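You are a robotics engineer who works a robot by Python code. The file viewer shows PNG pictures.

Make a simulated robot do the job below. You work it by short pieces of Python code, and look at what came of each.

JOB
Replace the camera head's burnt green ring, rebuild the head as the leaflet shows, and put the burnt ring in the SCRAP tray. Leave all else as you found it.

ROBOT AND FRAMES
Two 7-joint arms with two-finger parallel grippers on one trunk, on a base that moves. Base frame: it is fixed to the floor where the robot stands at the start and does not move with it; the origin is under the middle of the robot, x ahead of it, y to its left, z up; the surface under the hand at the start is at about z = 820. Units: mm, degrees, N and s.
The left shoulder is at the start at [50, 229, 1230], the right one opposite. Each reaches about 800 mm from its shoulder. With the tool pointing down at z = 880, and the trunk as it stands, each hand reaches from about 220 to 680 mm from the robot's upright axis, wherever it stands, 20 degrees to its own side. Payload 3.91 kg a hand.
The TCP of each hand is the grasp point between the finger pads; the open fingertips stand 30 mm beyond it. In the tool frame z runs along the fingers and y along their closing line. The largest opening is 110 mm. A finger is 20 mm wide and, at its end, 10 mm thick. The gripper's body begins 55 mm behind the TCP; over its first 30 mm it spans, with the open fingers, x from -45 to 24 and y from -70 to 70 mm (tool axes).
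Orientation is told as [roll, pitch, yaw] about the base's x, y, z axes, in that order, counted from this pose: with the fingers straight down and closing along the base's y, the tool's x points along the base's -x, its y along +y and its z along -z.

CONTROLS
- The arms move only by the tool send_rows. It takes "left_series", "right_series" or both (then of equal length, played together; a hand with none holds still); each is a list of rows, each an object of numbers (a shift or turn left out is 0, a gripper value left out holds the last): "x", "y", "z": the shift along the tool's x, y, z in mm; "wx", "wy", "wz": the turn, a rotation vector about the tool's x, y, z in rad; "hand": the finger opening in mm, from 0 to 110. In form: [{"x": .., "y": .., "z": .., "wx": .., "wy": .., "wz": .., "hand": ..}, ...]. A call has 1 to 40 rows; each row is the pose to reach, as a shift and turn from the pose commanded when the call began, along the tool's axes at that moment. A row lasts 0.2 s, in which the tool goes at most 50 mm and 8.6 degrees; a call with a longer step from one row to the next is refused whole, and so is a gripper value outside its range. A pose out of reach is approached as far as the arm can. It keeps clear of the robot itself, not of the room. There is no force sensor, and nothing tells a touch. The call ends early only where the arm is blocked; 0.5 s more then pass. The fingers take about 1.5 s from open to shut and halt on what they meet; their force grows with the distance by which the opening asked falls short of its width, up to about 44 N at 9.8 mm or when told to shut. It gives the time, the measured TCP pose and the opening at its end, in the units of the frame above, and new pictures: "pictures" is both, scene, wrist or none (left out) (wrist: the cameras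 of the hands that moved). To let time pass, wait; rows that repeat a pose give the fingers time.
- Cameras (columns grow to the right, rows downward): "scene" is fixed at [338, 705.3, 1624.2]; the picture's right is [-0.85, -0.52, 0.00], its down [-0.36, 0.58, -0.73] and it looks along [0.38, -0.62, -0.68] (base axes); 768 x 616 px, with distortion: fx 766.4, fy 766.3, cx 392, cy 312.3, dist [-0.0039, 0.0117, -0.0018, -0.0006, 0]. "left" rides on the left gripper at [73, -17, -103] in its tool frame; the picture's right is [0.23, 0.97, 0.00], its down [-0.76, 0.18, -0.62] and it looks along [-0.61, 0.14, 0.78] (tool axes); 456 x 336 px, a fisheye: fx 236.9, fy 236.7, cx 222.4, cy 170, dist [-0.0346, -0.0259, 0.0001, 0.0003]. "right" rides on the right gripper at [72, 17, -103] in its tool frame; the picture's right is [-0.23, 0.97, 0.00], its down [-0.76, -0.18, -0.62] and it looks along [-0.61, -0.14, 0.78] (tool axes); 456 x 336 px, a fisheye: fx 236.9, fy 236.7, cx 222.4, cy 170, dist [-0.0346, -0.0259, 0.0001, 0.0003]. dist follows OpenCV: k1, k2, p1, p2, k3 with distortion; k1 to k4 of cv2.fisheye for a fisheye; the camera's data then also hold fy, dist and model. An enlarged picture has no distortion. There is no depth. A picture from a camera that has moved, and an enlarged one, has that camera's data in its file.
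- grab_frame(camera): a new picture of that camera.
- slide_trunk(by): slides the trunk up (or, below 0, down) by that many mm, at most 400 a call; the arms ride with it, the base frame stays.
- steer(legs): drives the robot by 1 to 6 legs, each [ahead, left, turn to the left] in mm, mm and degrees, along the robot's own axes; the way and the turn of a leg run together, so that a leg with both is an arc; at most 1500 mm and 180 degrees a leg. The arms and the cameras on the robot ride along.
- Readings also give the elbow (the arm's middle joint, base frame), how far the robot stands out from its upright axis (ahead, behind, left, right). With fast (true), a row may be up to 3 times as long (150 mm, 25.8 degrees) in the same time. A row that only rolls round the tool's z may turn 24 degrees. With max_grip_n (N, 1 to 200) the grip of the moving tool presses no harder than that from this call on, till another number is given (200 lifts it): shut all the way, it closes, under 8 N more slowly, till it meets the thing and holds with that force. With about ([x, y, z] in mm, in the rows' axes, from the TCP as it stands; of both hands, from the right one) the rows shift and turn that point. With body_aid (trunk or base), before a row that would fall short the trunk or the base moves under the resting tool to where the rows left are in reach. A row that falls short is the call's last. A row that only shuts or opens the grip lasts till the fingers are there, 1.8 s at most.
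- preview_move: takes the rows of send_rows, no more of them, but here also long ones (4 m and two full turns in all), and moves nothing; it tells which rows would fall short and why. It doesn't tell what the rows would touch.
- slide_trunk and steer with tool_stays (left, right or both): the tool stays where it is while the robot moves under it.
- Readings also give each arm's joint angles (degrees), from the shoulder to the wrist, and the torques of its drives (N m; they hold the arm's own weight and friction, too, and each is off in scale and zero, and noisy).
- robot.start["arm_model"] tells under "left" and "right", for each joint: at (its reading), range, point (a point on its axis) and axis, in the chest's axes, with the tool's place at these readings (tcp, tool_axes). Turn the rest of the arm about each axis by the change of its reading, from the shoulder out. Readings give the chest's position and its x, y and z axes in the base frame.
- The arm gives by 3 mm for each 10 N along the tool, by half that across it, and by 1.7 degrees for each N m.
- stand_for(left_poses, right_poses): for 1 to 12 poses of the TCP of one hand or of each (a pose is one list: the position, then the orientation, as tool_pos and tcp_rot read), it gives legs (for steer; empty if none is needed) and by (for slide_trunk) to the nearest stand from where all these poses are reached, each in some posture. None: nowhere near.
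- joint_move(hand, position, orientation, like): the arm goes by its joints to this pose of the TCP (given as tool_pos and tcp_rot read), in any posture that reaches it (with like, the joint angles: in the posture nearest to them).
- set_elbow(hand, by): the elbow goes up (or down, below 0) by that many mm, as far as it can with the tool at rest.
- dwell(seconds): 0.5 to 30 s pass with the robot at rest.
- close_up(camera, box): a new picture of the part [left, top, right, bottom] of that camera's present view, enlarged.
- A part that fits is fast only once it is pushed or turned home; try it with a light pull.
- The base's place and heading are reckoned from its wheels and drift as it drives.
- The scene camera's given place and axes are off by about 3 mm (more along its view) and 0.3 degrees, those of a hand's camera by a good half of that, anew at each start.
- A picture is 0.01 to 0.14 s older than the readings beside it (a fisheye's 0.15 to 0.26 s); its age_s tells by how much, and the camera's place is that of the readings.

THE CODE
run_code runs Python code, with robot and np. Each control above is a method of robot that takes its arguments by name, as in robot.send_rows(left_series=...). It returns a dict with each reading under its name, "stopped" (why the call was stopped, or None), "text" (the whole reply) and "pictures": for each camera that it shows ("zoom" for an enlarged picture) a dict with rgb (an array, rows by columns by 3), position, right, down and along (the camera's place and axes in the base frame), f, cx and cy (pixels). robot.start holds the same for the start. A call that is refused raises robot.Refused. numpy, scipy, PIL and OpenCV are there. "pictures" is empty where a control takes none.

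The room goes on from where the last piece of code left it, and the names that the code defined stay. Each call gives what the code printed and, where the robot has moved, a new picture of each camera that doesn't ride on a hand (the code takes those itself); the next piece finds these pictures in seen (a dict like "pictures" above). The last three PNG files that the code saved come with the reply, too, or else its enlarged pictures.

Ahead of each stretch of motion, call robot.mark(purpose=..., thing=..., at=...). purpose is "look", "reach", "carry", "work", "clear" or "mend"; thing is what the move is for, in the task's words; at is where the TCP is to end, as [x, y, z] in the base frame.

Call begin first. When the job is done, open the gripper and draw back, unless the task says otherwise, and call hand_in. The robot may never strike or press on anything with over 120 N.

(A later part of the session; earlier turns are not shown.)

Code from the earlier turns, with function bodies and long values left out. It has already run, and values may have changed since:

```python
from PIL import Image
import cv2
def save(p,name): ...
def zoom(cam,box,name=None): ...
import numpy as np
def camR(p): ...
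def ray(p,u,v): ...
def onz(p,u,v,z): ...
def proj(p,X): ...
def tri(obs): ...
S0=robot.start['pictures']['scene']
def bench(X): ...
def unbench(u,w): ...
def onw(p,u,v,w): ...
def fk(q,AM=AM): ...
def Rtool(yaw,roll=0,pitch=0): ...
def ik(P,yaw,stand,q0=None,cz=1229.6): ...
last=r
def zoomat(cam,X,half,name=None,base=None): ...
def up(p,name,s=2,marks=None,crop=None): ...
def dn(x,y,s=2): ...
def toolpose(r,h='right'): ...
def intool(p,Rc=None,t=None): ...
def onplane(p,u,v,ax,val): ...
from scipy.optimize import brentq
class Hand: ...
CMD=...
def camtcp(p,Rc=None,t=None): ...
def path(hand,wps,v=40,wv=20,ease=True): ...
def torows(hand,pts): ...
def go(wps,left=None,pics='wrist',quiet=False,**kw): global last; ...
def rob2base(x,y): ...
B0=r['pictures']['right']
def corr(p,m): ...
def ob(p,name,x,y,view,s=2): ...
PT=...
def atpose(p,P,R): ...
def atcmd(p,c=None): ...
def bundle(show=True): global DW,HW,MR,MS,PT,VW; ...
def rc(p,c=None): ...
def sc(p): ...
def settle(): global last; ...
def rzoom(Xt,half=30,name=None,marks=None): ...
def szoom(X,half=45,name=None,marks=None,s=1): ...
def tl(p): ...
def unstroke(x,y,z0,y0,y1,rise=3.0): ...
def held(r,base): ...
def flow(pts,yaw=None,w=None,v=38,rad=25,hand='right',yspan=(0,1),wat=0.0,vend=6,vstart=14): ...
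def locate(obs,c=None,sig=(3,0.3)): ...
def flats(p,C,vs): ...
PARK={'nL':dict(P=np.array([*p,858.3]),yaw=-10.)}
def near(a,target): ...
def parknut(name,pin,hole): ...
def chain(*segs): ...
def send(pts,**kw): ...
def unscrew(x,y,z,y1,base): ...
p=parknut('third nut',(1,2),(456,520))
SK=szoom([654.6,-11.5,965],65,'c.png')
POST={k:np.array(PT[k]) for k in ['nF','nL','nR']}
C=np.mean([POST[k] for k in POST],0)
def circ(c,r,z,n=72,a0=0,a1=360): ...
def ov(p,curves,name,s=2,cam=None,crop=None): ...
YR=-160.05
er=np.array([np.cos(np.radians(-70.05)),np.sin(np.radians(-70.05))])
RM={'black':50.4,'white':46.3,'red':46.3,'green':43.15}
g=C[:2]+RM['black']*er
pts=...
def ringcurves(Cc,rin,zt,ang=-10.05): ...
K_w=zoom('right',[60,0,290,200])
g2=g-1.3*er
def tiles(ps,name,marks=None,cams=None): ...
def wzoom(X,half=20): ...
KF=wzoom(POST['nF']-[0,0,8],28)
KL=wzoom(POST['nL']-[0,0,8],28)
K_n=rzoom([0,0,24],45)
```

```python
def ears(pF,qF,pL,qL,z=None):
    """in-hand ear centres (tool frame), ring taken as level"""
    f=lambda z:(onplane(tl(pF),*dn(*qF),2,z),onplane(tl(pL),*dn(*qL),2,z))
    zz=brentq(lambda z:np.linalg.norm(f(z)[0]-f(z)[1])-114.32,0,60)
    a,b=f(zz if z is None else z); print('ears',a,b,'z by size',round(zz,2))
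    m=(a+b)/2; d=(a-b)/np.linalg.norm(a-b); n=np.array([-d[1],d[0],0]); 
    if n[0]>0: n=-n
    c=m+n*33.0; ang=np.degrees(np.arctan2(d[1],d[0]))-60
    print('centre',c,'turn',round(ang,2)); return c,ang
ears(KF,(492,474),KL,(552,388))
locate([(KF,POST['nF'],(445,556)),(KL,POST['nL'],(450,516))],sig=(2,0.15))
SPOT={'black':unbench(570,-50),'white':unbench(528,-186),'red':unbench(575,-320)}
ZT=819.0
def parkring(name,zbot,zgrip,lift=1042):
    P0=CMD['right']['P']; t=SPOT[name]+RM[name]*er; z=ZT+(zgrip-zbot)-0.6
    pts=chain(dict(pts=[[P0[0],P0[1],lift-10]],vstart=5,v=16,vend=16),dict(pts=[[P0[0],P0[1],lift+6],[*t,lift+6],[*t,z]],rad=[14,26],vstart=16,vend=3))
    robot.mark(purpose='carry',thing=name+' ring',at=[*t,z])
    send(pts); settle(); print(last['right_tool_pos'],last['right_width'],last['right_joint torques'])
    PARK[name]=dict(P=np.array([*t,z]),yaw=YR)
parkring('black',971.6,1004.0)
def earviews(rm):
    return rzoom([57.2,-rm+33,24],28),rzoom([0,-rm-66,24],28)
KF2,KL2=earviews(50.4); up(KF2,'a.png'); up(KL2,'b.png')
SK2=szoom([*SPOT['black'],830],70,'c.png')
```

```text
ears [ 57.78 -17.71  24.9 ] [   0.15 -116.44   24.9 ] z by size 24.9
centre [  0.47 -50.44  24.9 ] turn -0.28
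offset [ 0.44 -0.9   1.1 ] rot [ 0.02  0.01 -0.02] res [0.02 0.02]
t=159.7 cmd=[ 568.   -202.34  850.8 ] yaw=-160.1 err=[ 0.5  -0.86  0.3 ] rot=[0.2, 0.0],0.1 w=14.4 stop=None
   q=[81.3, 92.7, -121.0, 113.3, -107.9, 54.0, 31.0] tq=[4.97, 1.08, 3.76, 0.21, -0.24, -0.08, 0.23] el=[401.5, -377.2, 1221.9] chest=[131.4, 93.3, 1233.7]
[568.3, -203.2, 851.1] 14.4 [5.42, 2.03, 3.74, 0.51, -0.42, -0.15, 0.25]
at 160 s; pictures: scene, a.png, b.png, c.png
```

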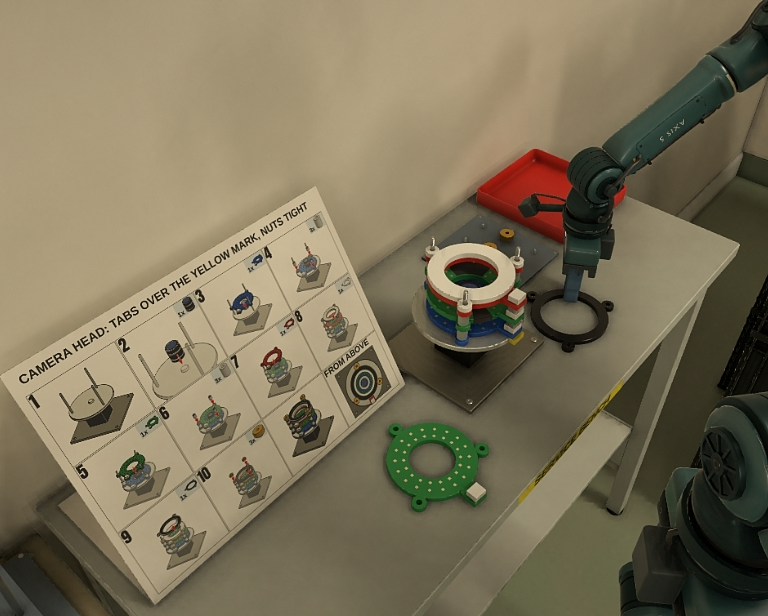

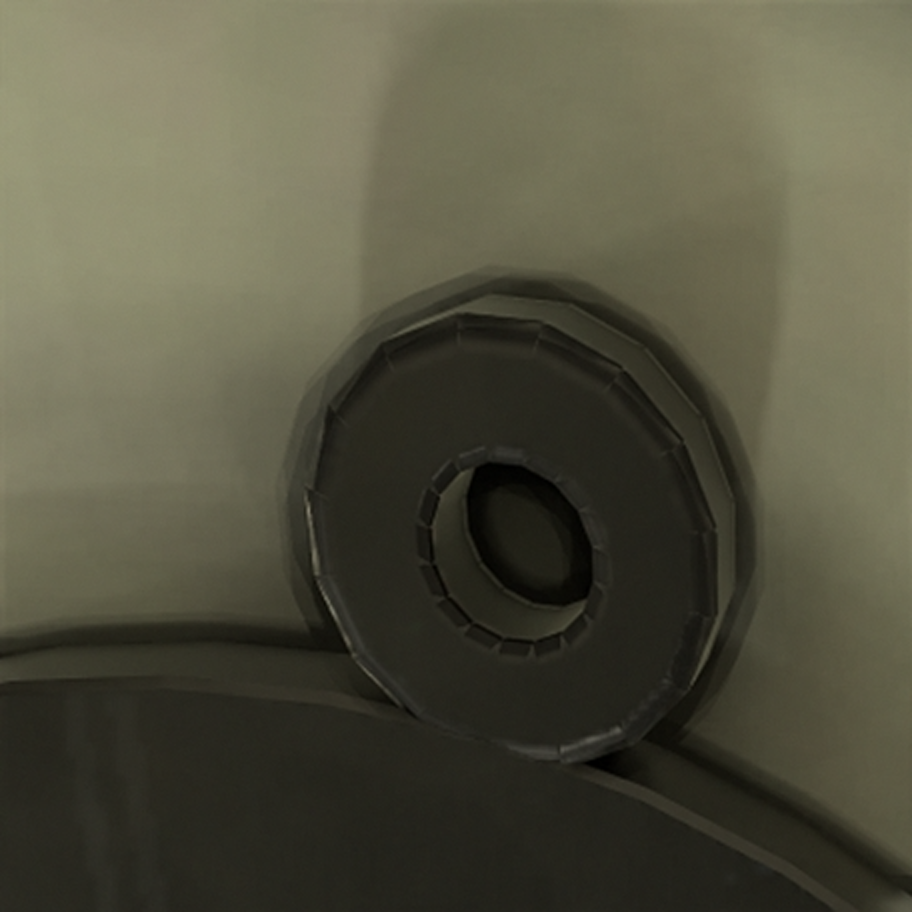

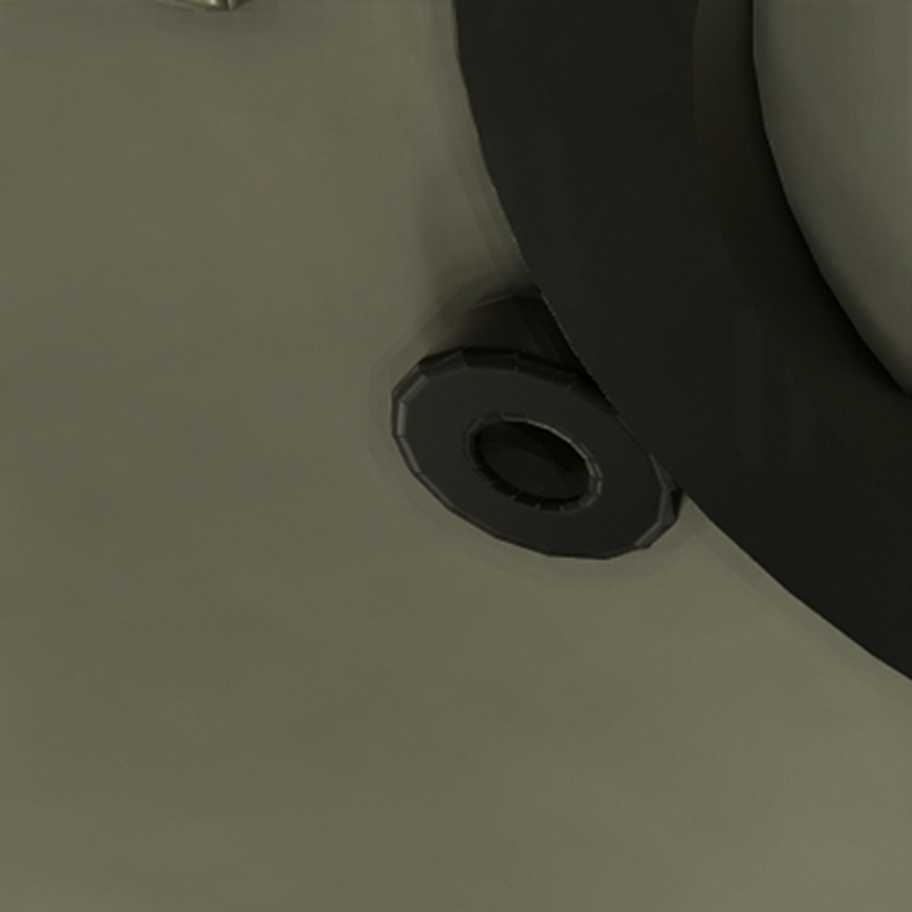

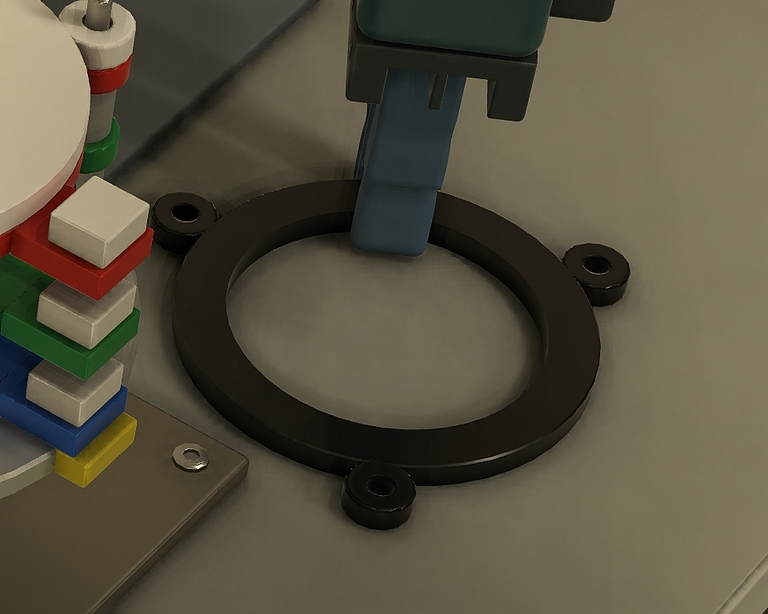

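```python
ears(KF2,(513,550),KL2,(534,462))
OFF=np.array([0.45,-1.1,0.5])
def toring(name,z,w,frm,wrel):
    P0=CMD['right']['P']; g=C[:2]+RM[name]*er-OFF[:2]
    robot.mark(purpose='clear',thing=frm,at=list(P0))
    go([dict(w=wrel,n=1)],pics='none',quiet=True)
    pts=chain(dict(pts=[[P0[0],P0[1],1040],[*g,1040],[*g,z]],yaw=YR,w=w,wat=0.3,rad=[55,16],vstart=12,vend=4))
    robot.mark(purpose='reach',thing=name+' ring',at=[*g,z])
    send(pts); settle()
def postviews():
    a=wzoom(POST['nF']-[0,0,8],28); b=wzoom(POST['nL']-[0,0,8],28)
    up(a,'a.png',marks=proj(rc(a),POST['nF'])); up(b,'b.png',marks=proj(rc(b),POST['nL'])); return a,b
toring('white',995.6,40,'black ring',30)
KF,KL=postviews()
SK2=szoom([*CMD['right']['P'][:2],965],45,'c.png')
```

```text
ears [ 57.33 -17.72  24.36] [  -0.32 -116.44   24.36] z by size 24.36
centre [  0.01 -50.44  24.36] turn -0.28
t=164.4 cmd=[669.9  -53.85 995.6 ] yaw=-160.1 err=[-0.8   0.05  0.6 ] rot=[0.2, 0.0],0.1 w=40.2 stop=None
   q=[89.2, 69.8, -98.1, 105.3, -92.7, 81.7, 40.3] tq=[11.88, -0.25, 6.19, -0.17, -0.46, -0.22, 0.32] el=[506.5, -299.3, 1230.8] chest=[132.4, 93.1, 1234.4]
at 165 s; pictures: scene, a.png, b.png, c.png
```

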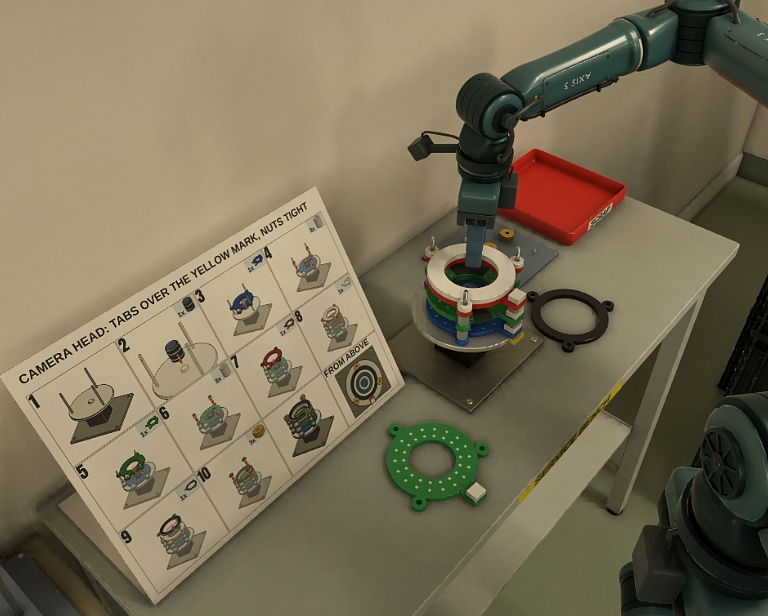

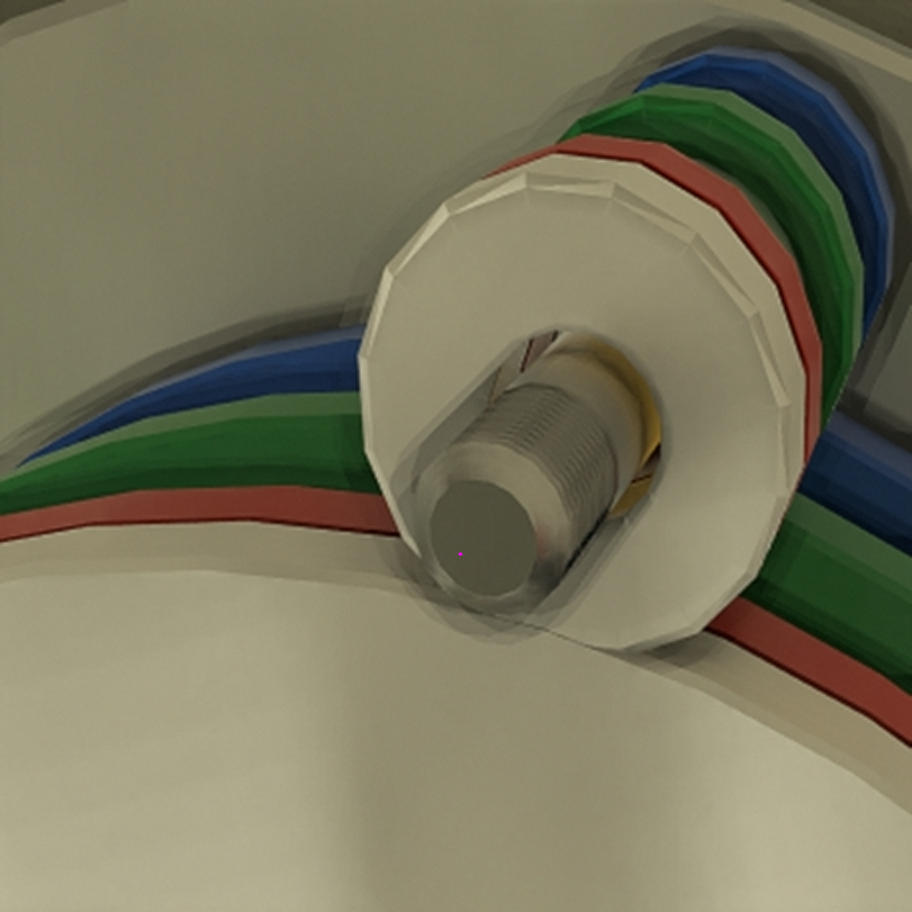

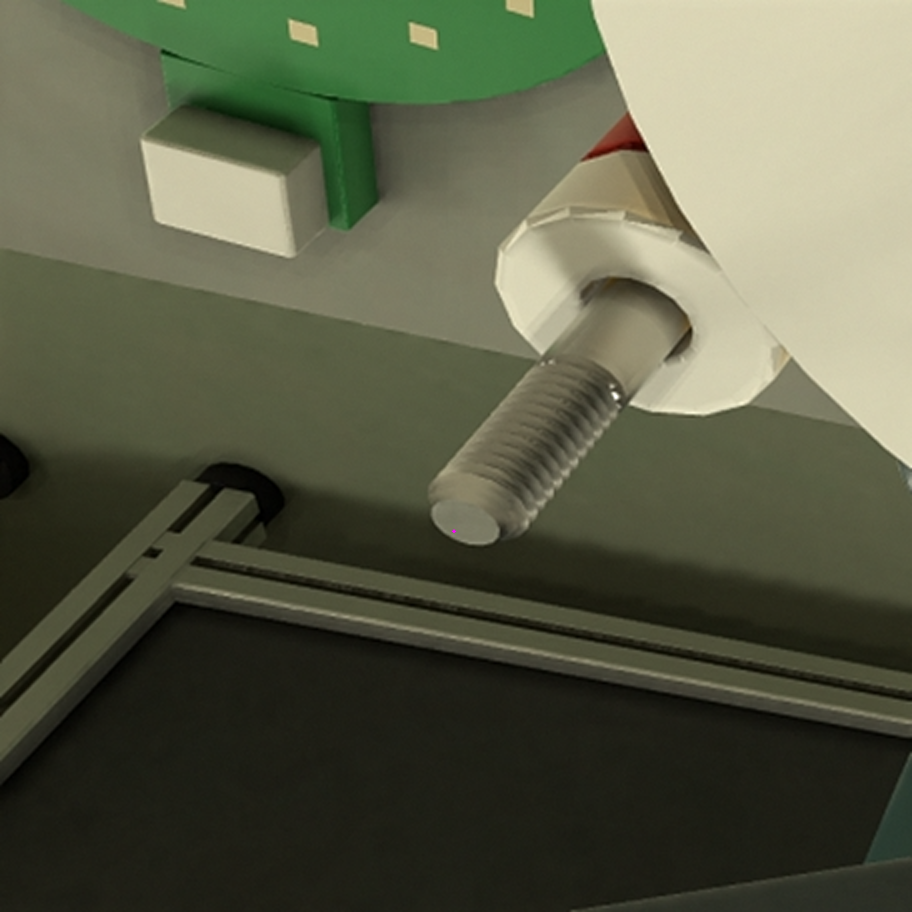

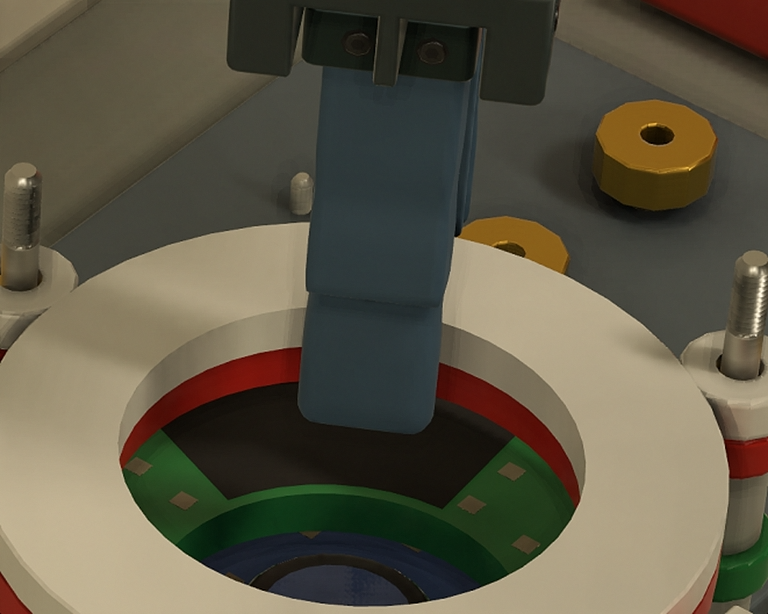

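```python
def trim(qF,qL,target):
    P,R=locate([(KF,POST['nF'],qF),(KL,POST['nL'],qL)],sig=(2,0.15))
    return CMD['right']['P']+(np.array(target)-P)
t=trim((483,538),(465,523),[*(C[:2]+46.3*er),996.0]); print(t)
robot.mark(purpose='reach',thing='white ring',at=list(t))
go([dict(P=t,w=32,n=1),dict(w=0,n=1)],pics='none')
robot.mark(purpose='carry',thing='white ring',at=[*t[:2],1032])
send(chain(dict(pts=[[t[0],t[1],1032]],vstart=4,v=14,vend=10))); settle()
print(last['right_width'],last['right_joint torques'])
SK2=szoom([*C[:2],975],70,'c.png')
KF2,KL2=earviews(46.3); up(KF2,'a.png'); up(KL2,'b.png')
```

```text
offset [-0.59  0.81  0.18] rot [-0.   -0.    0.01] res [0.01 0.  ]
[670.94 -55.76 995.82]
t=165.6 cmd=[670.94 -55.76 995.82] yaw=-160.1 err=[ 0.26  0.56 -0.12] rot=[0.2, 0.0],0.2 w=22.5 stop=None
   q=[89.2, 70.1, -98.0, 105.0, -92.7, 81.7, 39.7] tq=[11.75, -0.01, 6.18, -0.6, -0.4, -0.15, 0.28] el=[504.9, -298.3, 1231.3] chest=[132.3, 93.1, 1234.4]
t=167.1 cmd=[ 670.94  -55.76 1032.  ] yaw=-160.1 err=[-0.74 -1.04  1.  ] rot=[0.3, 0.0],0.1 w=22.4 stop=None
   q=[92.5, 70.9, -95.1, 106.1, -90.2, 87.3, 39.7] tq=[12.28, -1.13, 6.65, -0.97, -0.37, -0.19, 0.27] el=[504.2, -307.1, 1237.8] chest=[132.5, 93.1, 1234.4]
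22.4 [11.97, -0.98, 6.73, -0.7, -0.38, -0.19, 0.28]
at 168 s; pictures: scene, c.png, a.png, b.png
```

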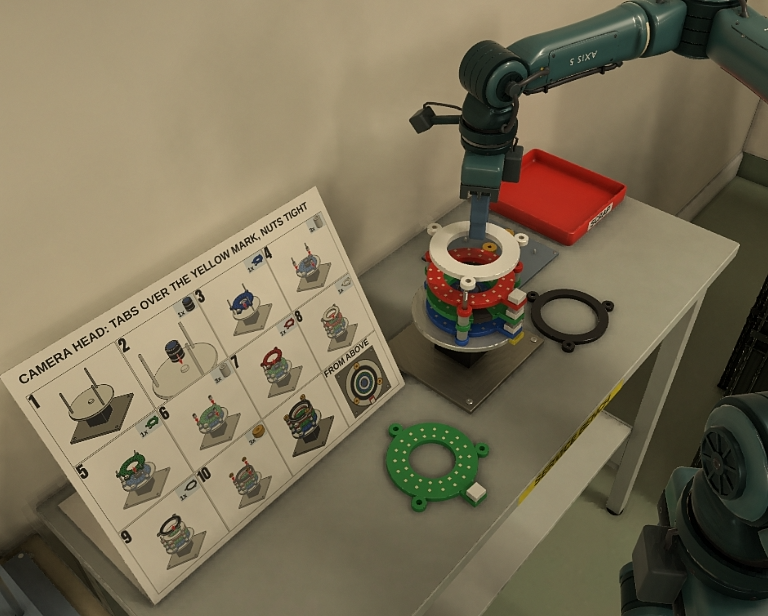

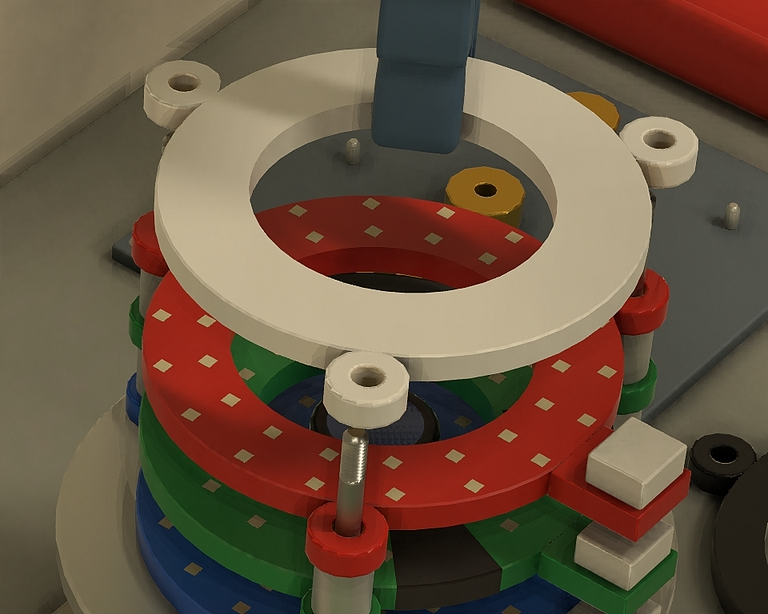

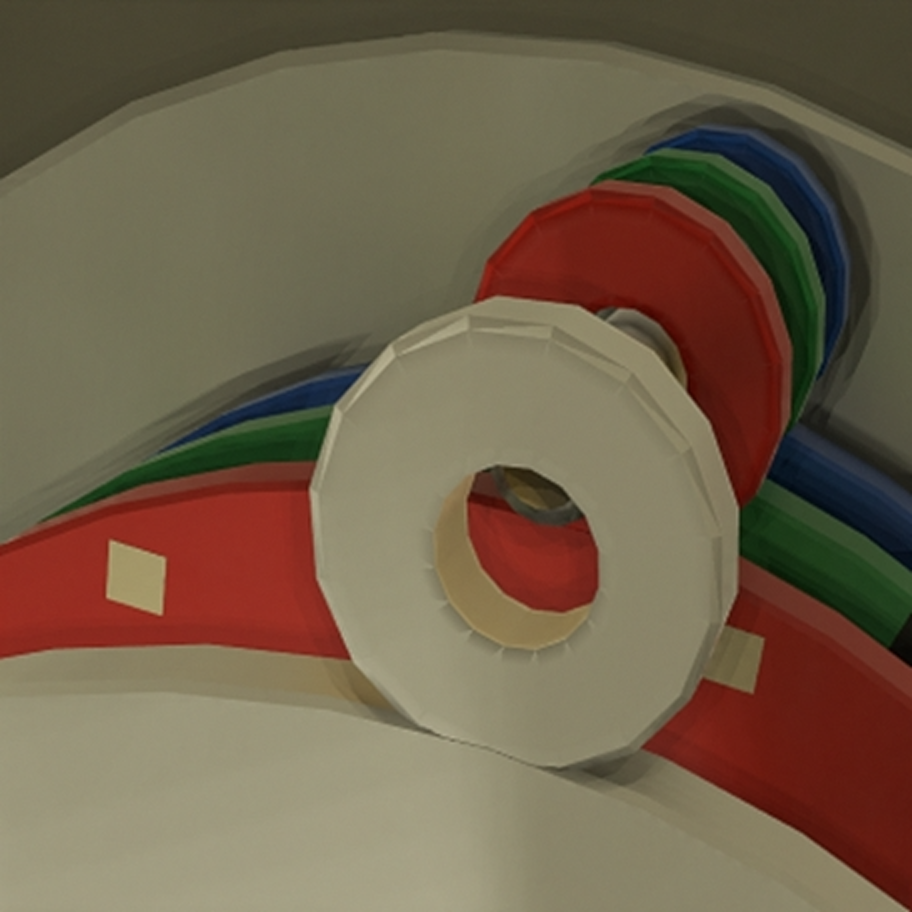

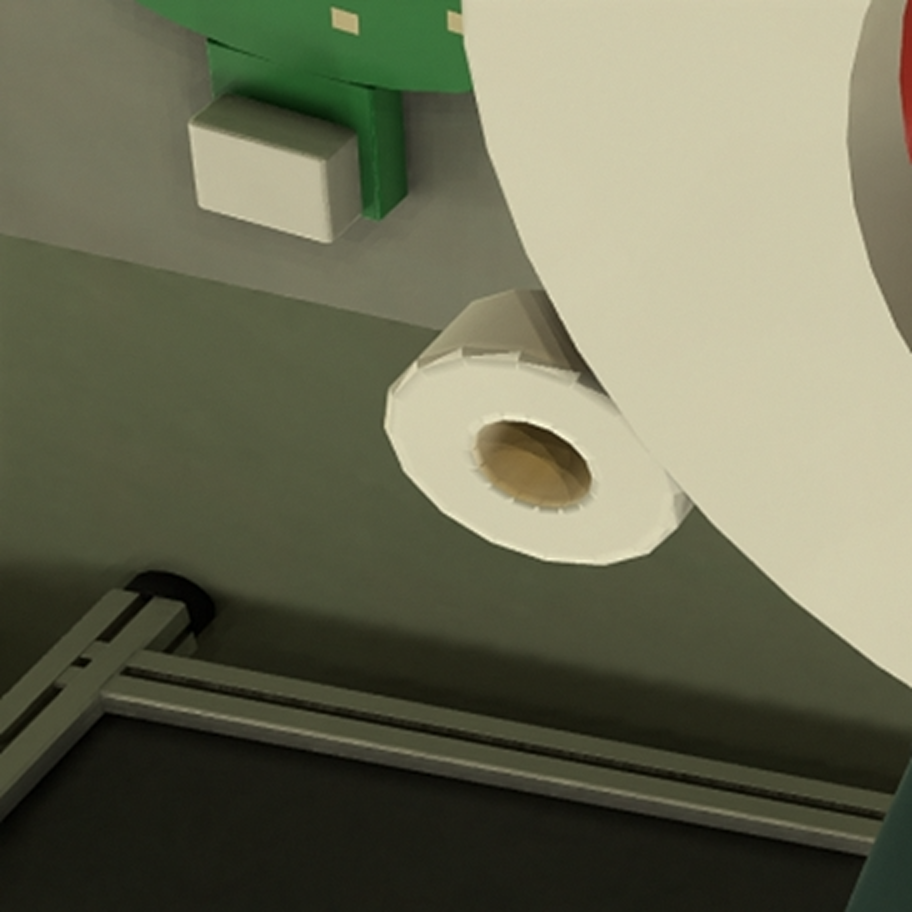

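```python
ears(KF2,(517,556),KL2,(533,465))
def parkring2(name,z):
    P0=CMD['right']['P']; t=SPOT[name]+RM[name]*er
    pts=chain(dict(pts=[[P0[0],P0[1],1046],[*t,1040],[*t,z]],rad=[10,70],vstart=10,vend=3))
    robot.mark(purpose='carry',thing=name+' ring',at=[*t,z])
    send(pts); settle(); print(last['right_tool_pos'],last['right_width'],last['right_joint torques'])
    PARK[name]=dict(P=np.array([*t,z]),yaw=YR)
parkring2('white',850.7)
KF2,KL2=earviews(46.3); up(KF2,'a.png')
SK2=szoom([*SPOT['white'],830],80,'c.png')
```

```text
ears [ 56.95 -13.23  23.94] [  -0.05 -112.32   23.94] z by size 23.94
centre [ -0.16 -46.32  23.94] turn 0.09
t=171.8 cmd=[ 500.08 -324.32  850.7 ] yaw=-160.1 err=[-0.08 -0.98  1.3 ] rot=[0.2, 0.0],0.2 w=22.4 stop=None
   q=[99.6, 121.4, -133.0, 111.3, -109.6, 60.1, 1.7] tq=[0.88, -2.27, 4.58, 0.29, -0.34, -0.17, 0.27] el=[254.1, -403.2, 1196.2] chest=[132.3, 93.2, 1234.0]
[500.0, -325.3, 852.0] 22.4 [0.9, -1.65, 4.64, 0.35, -0.43, -0.02, 0.27]
at 172 s; pictures: scene, a.png, c.png
```

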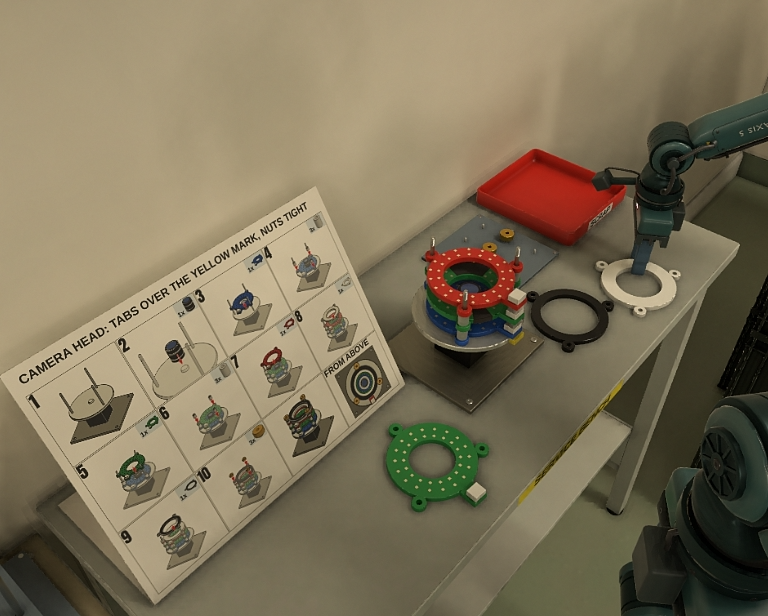

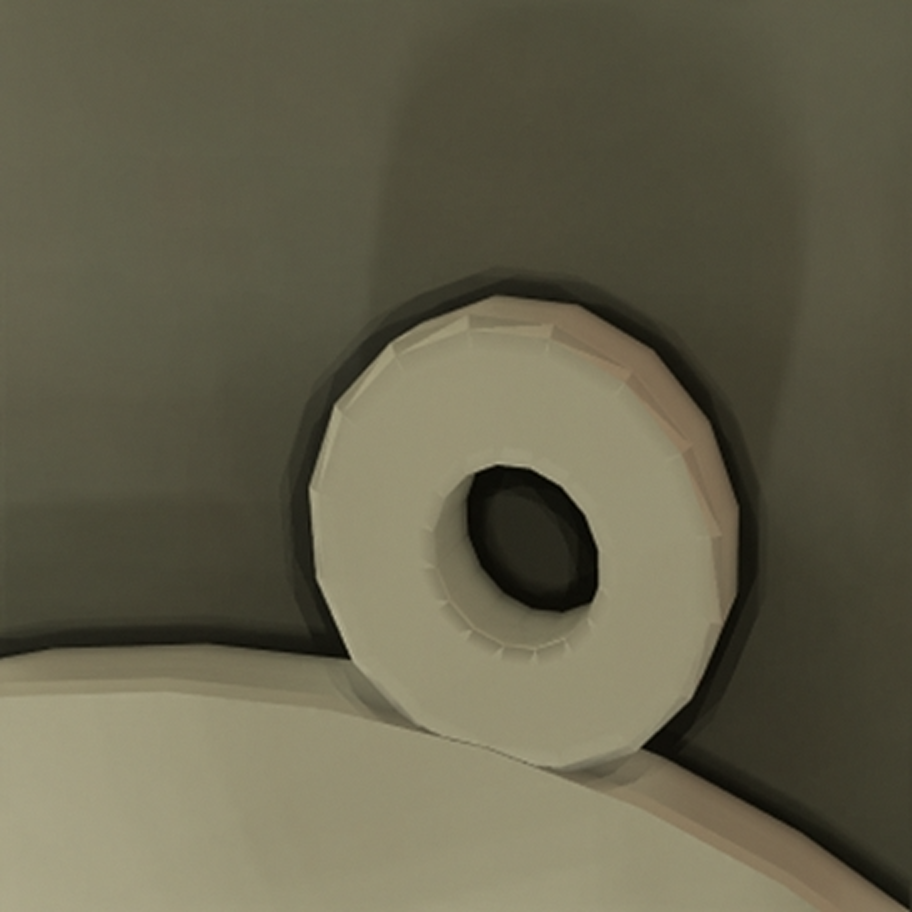

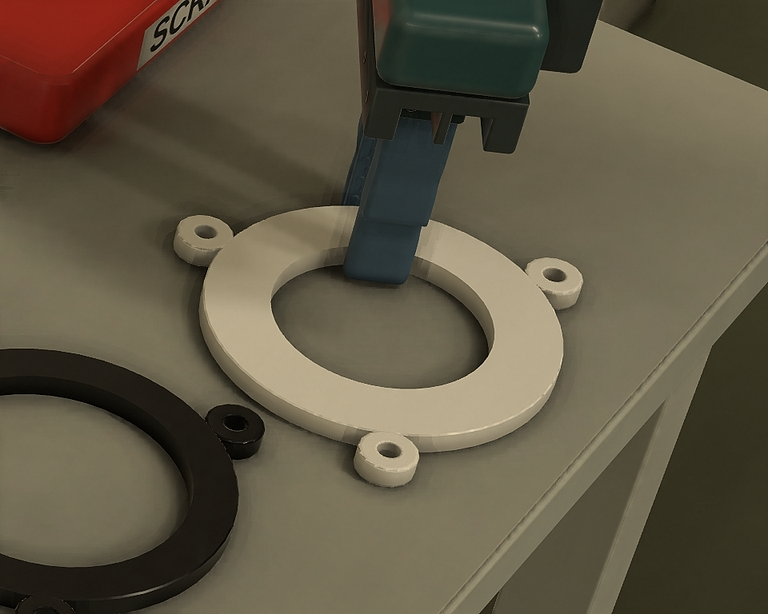

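```python
P0=CMD['right']['P'].copy(); go([dict(P=P0-[0,0,0.8],n=1)],pics='none',quiet=True)
OFF=np.array([-0.6,0.7,0.2])
toring('red',987.1,40,'white ring',38)
KF,KL=postviews()
SK2=szoom([*SPOT['white'],830],80,'c.png')
```

```text
t=177.6 cmd=[670.95 -55.65 987.1 ] yaw=-160.1 err=[-0.15 -1.55  0.5 ] rot=[0.1, 0.0],0.1 w=40.3 stop=None
   q=[89.5, 69.9, -99.8, 104.7, -92.8, 80.2, 39.7] tq=[12.61, 0.18, 6.46, -0.19, -0.41, -0.13, 0.29] el=[506.7, -302.6, 1230.7] chest=[132.4, 93.1, 1234.4]
at 178 s; pictures: scene, a.png, b.png, c.png
```

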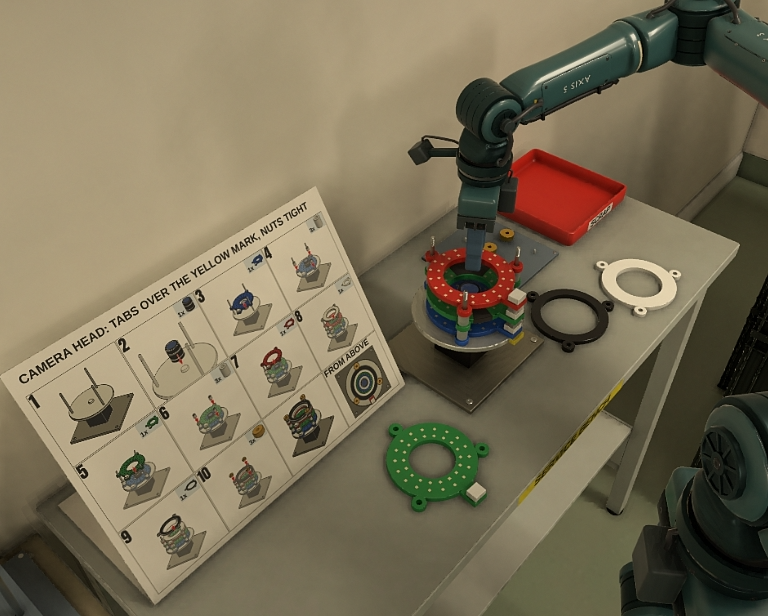

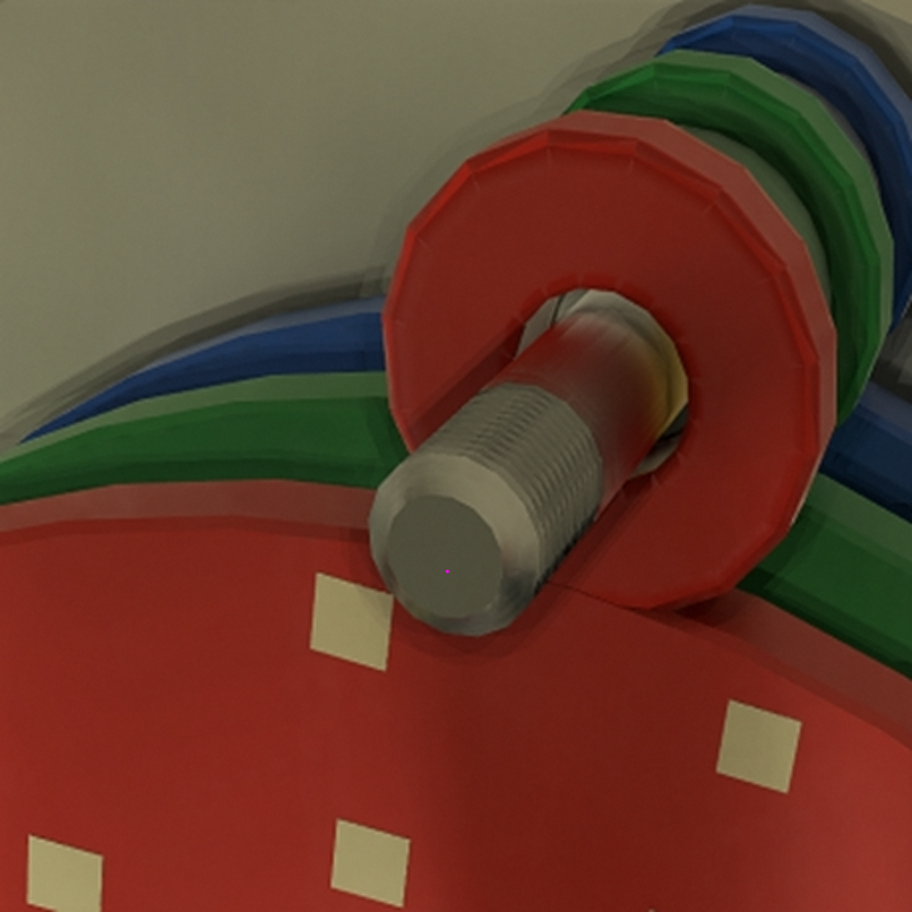

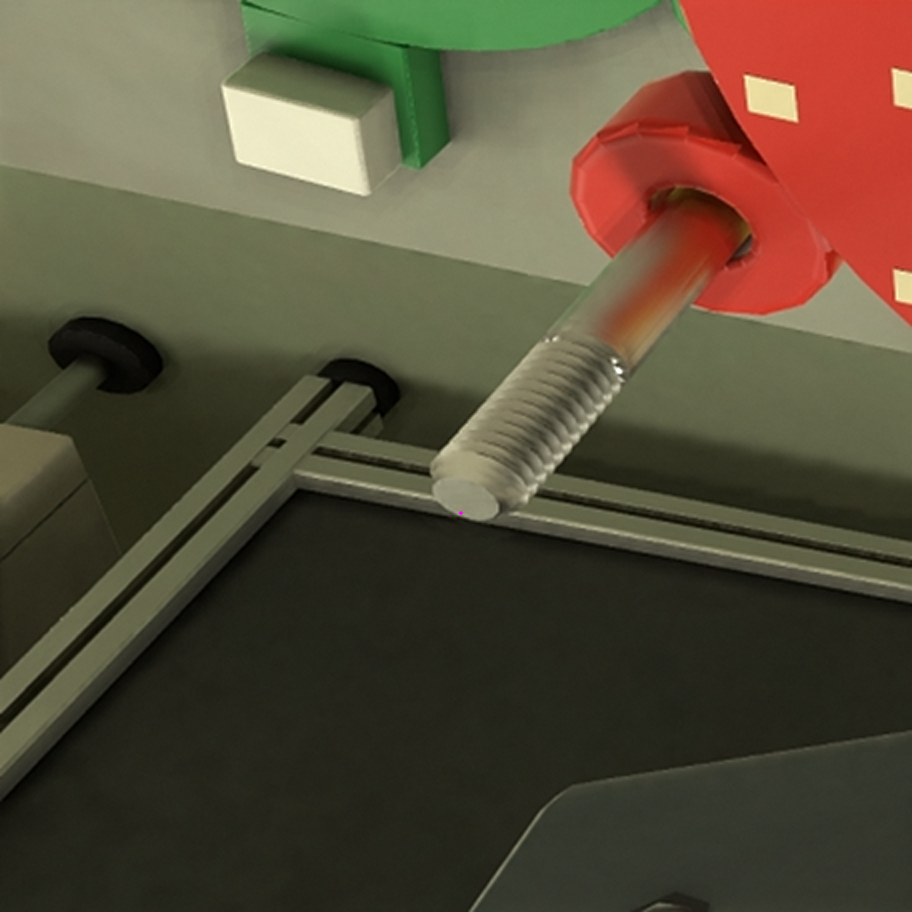

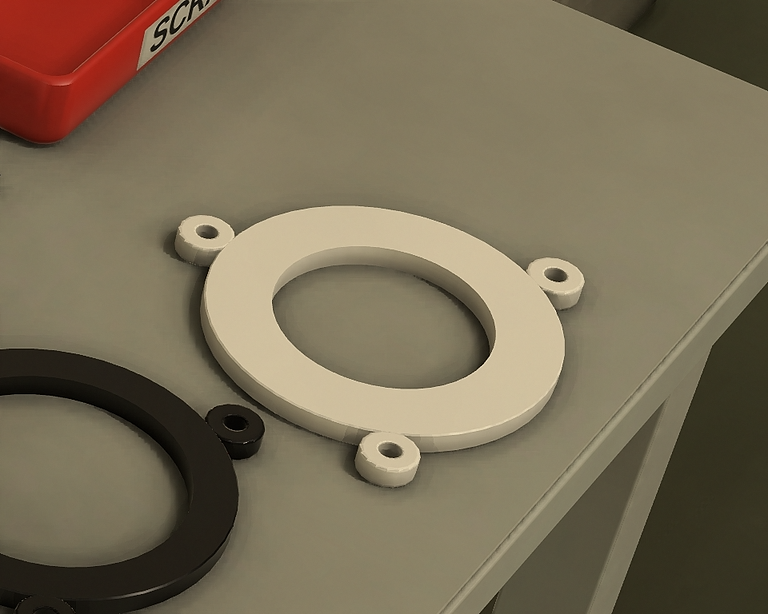

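```python
SW=SK2; WE=[onz(sc(SW),*q,827.6) for q in [(207,232),(391,450),(557,274)]]; print(WE,np.mean(WE,0),SPOT['white'])
t=trim((444,557),(466,499),[*(C[:2]+46.3*er),987.4]); print(t)
robot.mark(purpose='reach',thing='red ring',at=list(t))
go([dict(P=t,w=32,n=1),dict(w=0,n=1)],pics='none')
tt=SPOT['red']+RM['red']*er; z=850.3
pts=chain(dict(pts=[[t[0],t[1],1030]],vstart=4,v=14,vend=14),dict(pts=[[t[0],t[1],1046],[*tt,1035],[*tt,z]],rad=[12,90],vstart=14,vend=3))
print(robot.preview_move(right_series=torows('right',pts))['text'])
robot.mark(purpose='carry',thing='red ring',at=[*tt,z])
send(pts); settle(); print(last['right_tool_pos'],last['right_width'],last['right_joint torques'])
PARK['red']=dict(P=np.array([*tt,z]),yaw=YR)
KF2,KL2=earviews(46.3); up(KF2,'a.png')
SK2=szoom([*SPOT['red'],830],70,'b.png')
SK3=szoom([*C[:2],950],65,'c.png')
```

```text
[array([ 548.02, -291.63,  827.6 ]), array([ 460.56, -218.62,  827.6 ]), array([ 440.42, -331.26,  827.6 ])] [ 483.  -280.5  827.6] [ 484.29 -280.8 ]
offset [-0.17 -0.29  1.07] rot [ 0.01  0.01 -0.03] res [0.02 0.02]
[670.52 -54.66 986.33]
t=178.7 cmd=[670.52 -54.66 986.33] yaw=-160.1 err=[-0.22 -1.44  0.17] rot=[0.1, 0.0],-0.0 w=21.4 stop=None
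   q=[89.3, 69.8, -99.8, 104.9, -93.0, 80.0, 40.0] tq=[12.02, -0.72, 6.17, -0.28, -0.33, -0.16, 0.28] el=[506.7, -302.6, 1230.7] chest=[132.4, 93.0, 1234.4]
every row is in reach
t=184.4 cmd=[ 521.39 -464.72  850.3 ] yaw=-160.1 err=[ 1.01 -0.08 -0.5 ] rot=[0.1, 0.0],0.1 w=21.6 stop=None
   q=[108.0, 121.5, -130.9, 82.2, -96.6, 63.7, -29.9] tq=[1.07, -4.96, 6.12, -0.28, -0.35, -0.16, 0.33] el=[263.4, -398.8, 1174.7] chest=[132.2, 93.5, 1232.9]
[522.6, -464.9, 850.0] 21.6 [0.42, -4.13, 6.1, -0.1, -0.32, -0.13, 0.29]
at 185 s; pictures: scene, a.png, b.png, c.png
```

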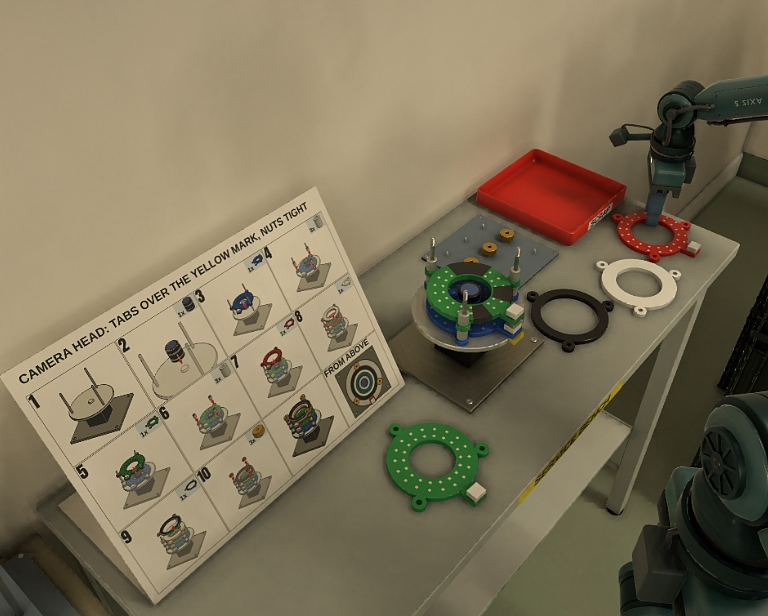

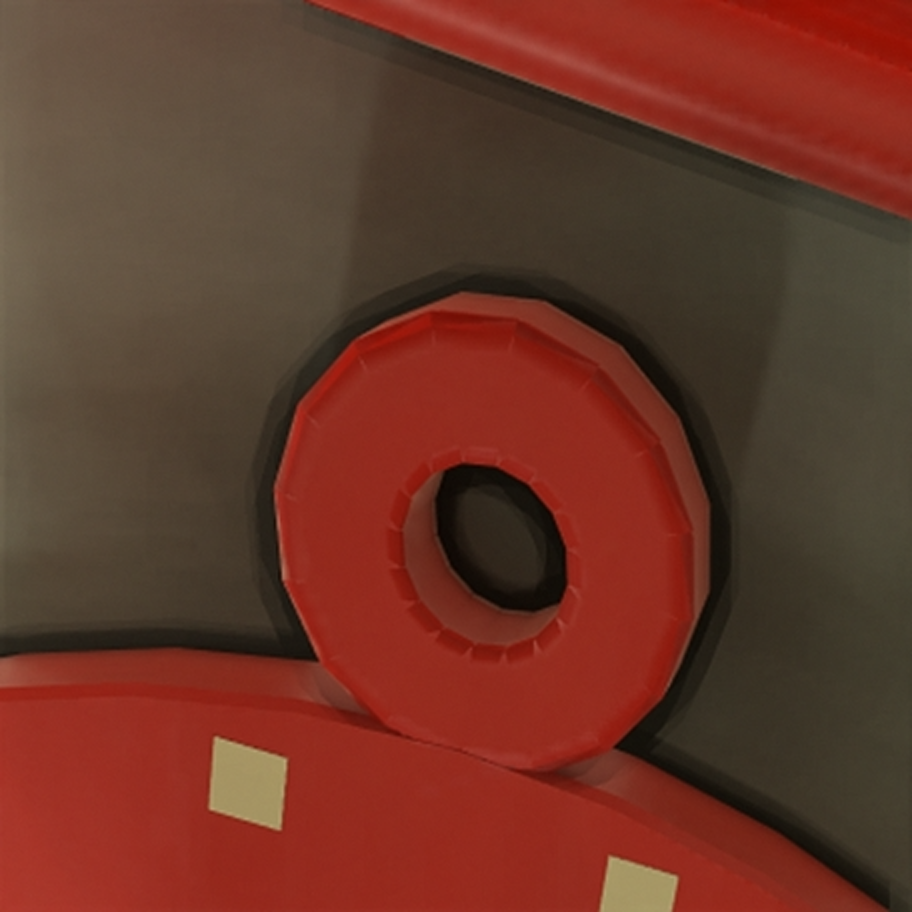

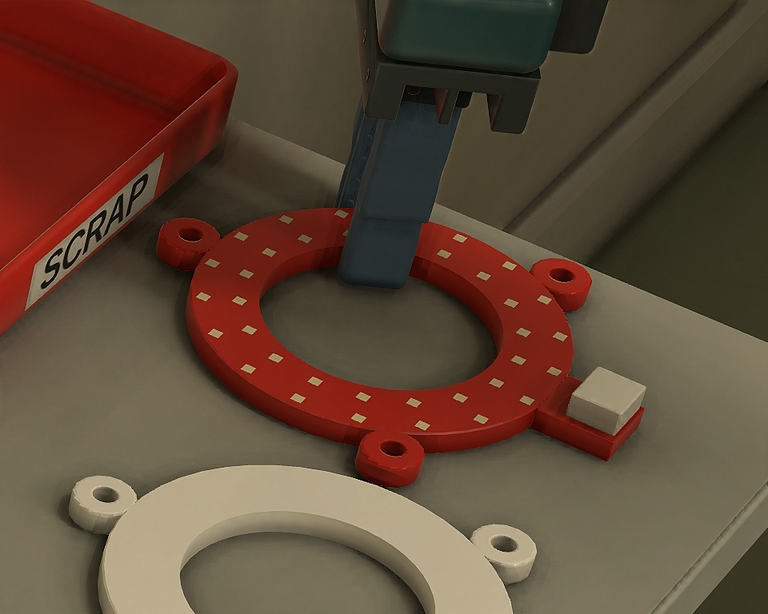

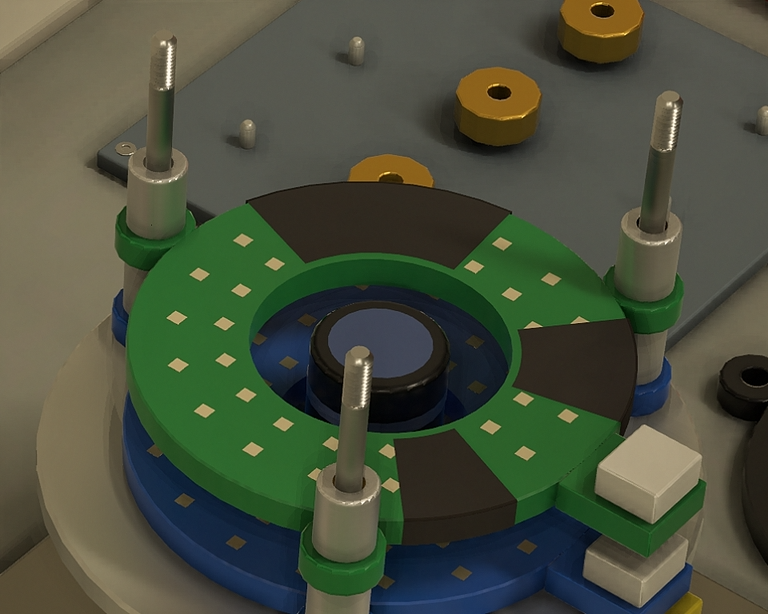

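```python
SL=szoom([*C[:2],935],30)
zl=brentq(lambda z:proj(sc(SK3),[*C[:2],z])[0,1]-338,900,960); print('lens top',zl,proj(sc(SK3),[*C[:2],zl]))
ov(SL,[circ(C,16,zl,40),circ(C,30,937.6,60),circ(C,30,929.6,30,-130,0),circ(C,12,zl,30)],'a.png',cam=sc(SL),s=1)
SS=szoom(POST['nL']-[0,0,40],35)
ov(SS,[circ(POST['nL'],7,955.6,24),circ(POST['nL'],7,937.6,12,30,200),circ(POST['nL'],3.5,955.6,12)],'b.png',cam=sc(SS),s=1)
```

```text
lens top 939.6787975837365 [[380.57 338.  ]]
at 185 s; pictures: a.png, b.png
```

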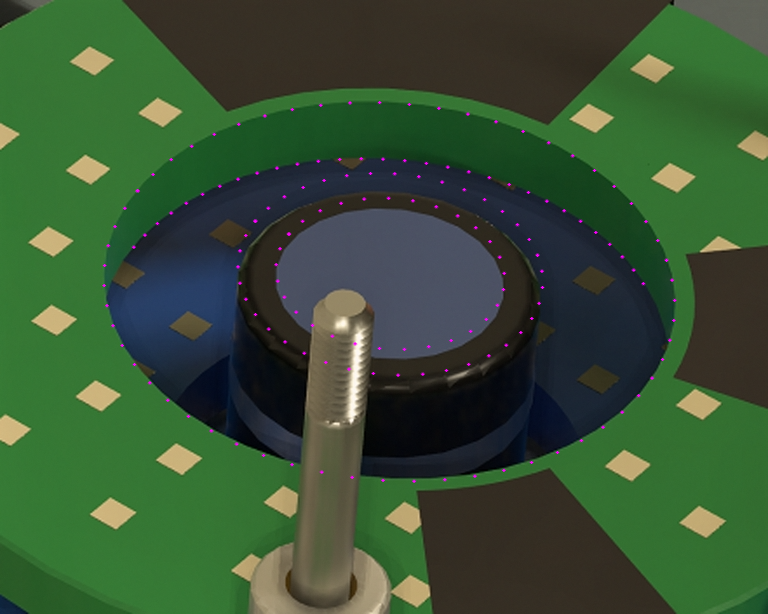

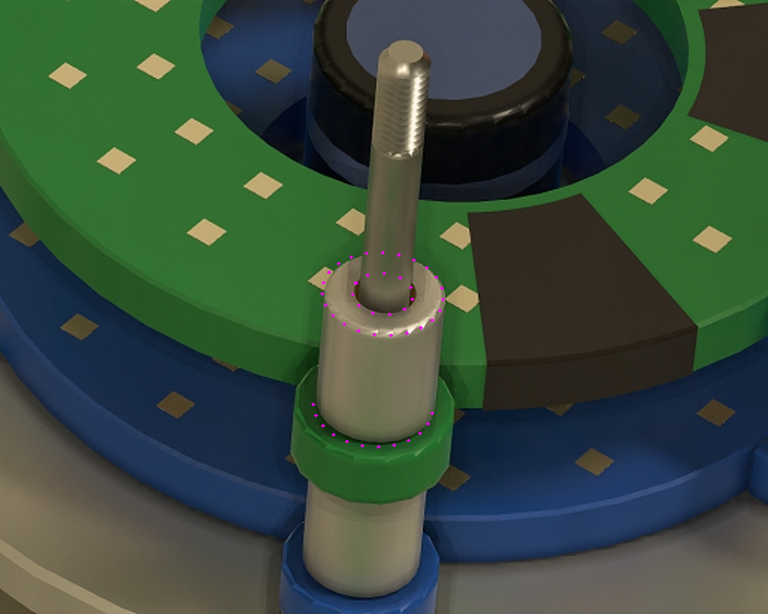

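```python
YS=-250.
P0=CMD['right']['P'].copy()
robot.mark(purpose='clear',thing='red ring',at=list(P0))
go([dict(w=36,n=1)],pics='none',quiet=True)
X=POST['nR']
pts=chain(dict(pts=[[P0[0],P0[1],890]],vstart=10,vend=25),dict(pts=[[P0[0],P0[1],1000],[X[0],X[1],1048],[X[0],X[1],971.5]],yaw=YS,w=28,wat=0.3,rad=[90,18],vstart=25,vend=4,yspan=(0,0.75)))
print(len(pts),np.array([q[0] for q in pts])[-12:])
robot.mark(purpose='reach',thing='first spacer',at=[X[0],X[1],971.5])
send(pts); settle()
def spview(k):
    a=rzoom([0,0,0],48,'a.png',[POST[k],POST[k]-[0,0,37.7]]); b=szoom(POST[k]-[0,0,30],40,'b.png'); return a,b
V,SV=spview('nR')
SRD=szoom([*SPOT['red'],830],70,'c.png')
```

```text
22 [[ 566.62 -263.89 1023.93]
 [ 574.82 -227.49 1028.27]
 [ 583.02 -191.09 1032.61]
 [ 591.21 -154.69 1036.95]
 [ 599.33 -118.68 1041.24]
 [ 606.4   -87.26 1044.98]
 [ 611.79  -63.34 1038.54]
 [ 612.11  -61.94 1015.78]
 [ 612.11  -61.94  997.6 ]
 [ 612.11  -61.94  984.15]
 [ 612.11  -61.94  975.45]
 [ 612.11  -61.94  971.5 ]]
t=190.2 cmd=[612.11 -61.94 971.5 ] yaw=-250.0 err=[-0.21 -0.36 -1.6 ] rot=[0.2, 0.3],0.2 w=28.5 stop=None
   q=[93.2, 75.4, -108.0, 117.9, -96.4, 76.8, 137.6] tq=[10.13, -0.74, 5.9, -0.21, -0.44, -0.17, 0.28] el=[483.1, -320.4, 1233.3] chest=[131.9, 92.7, 1234.2]
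at 191 s; pictures: scene, a.png, b.png, c.png
```

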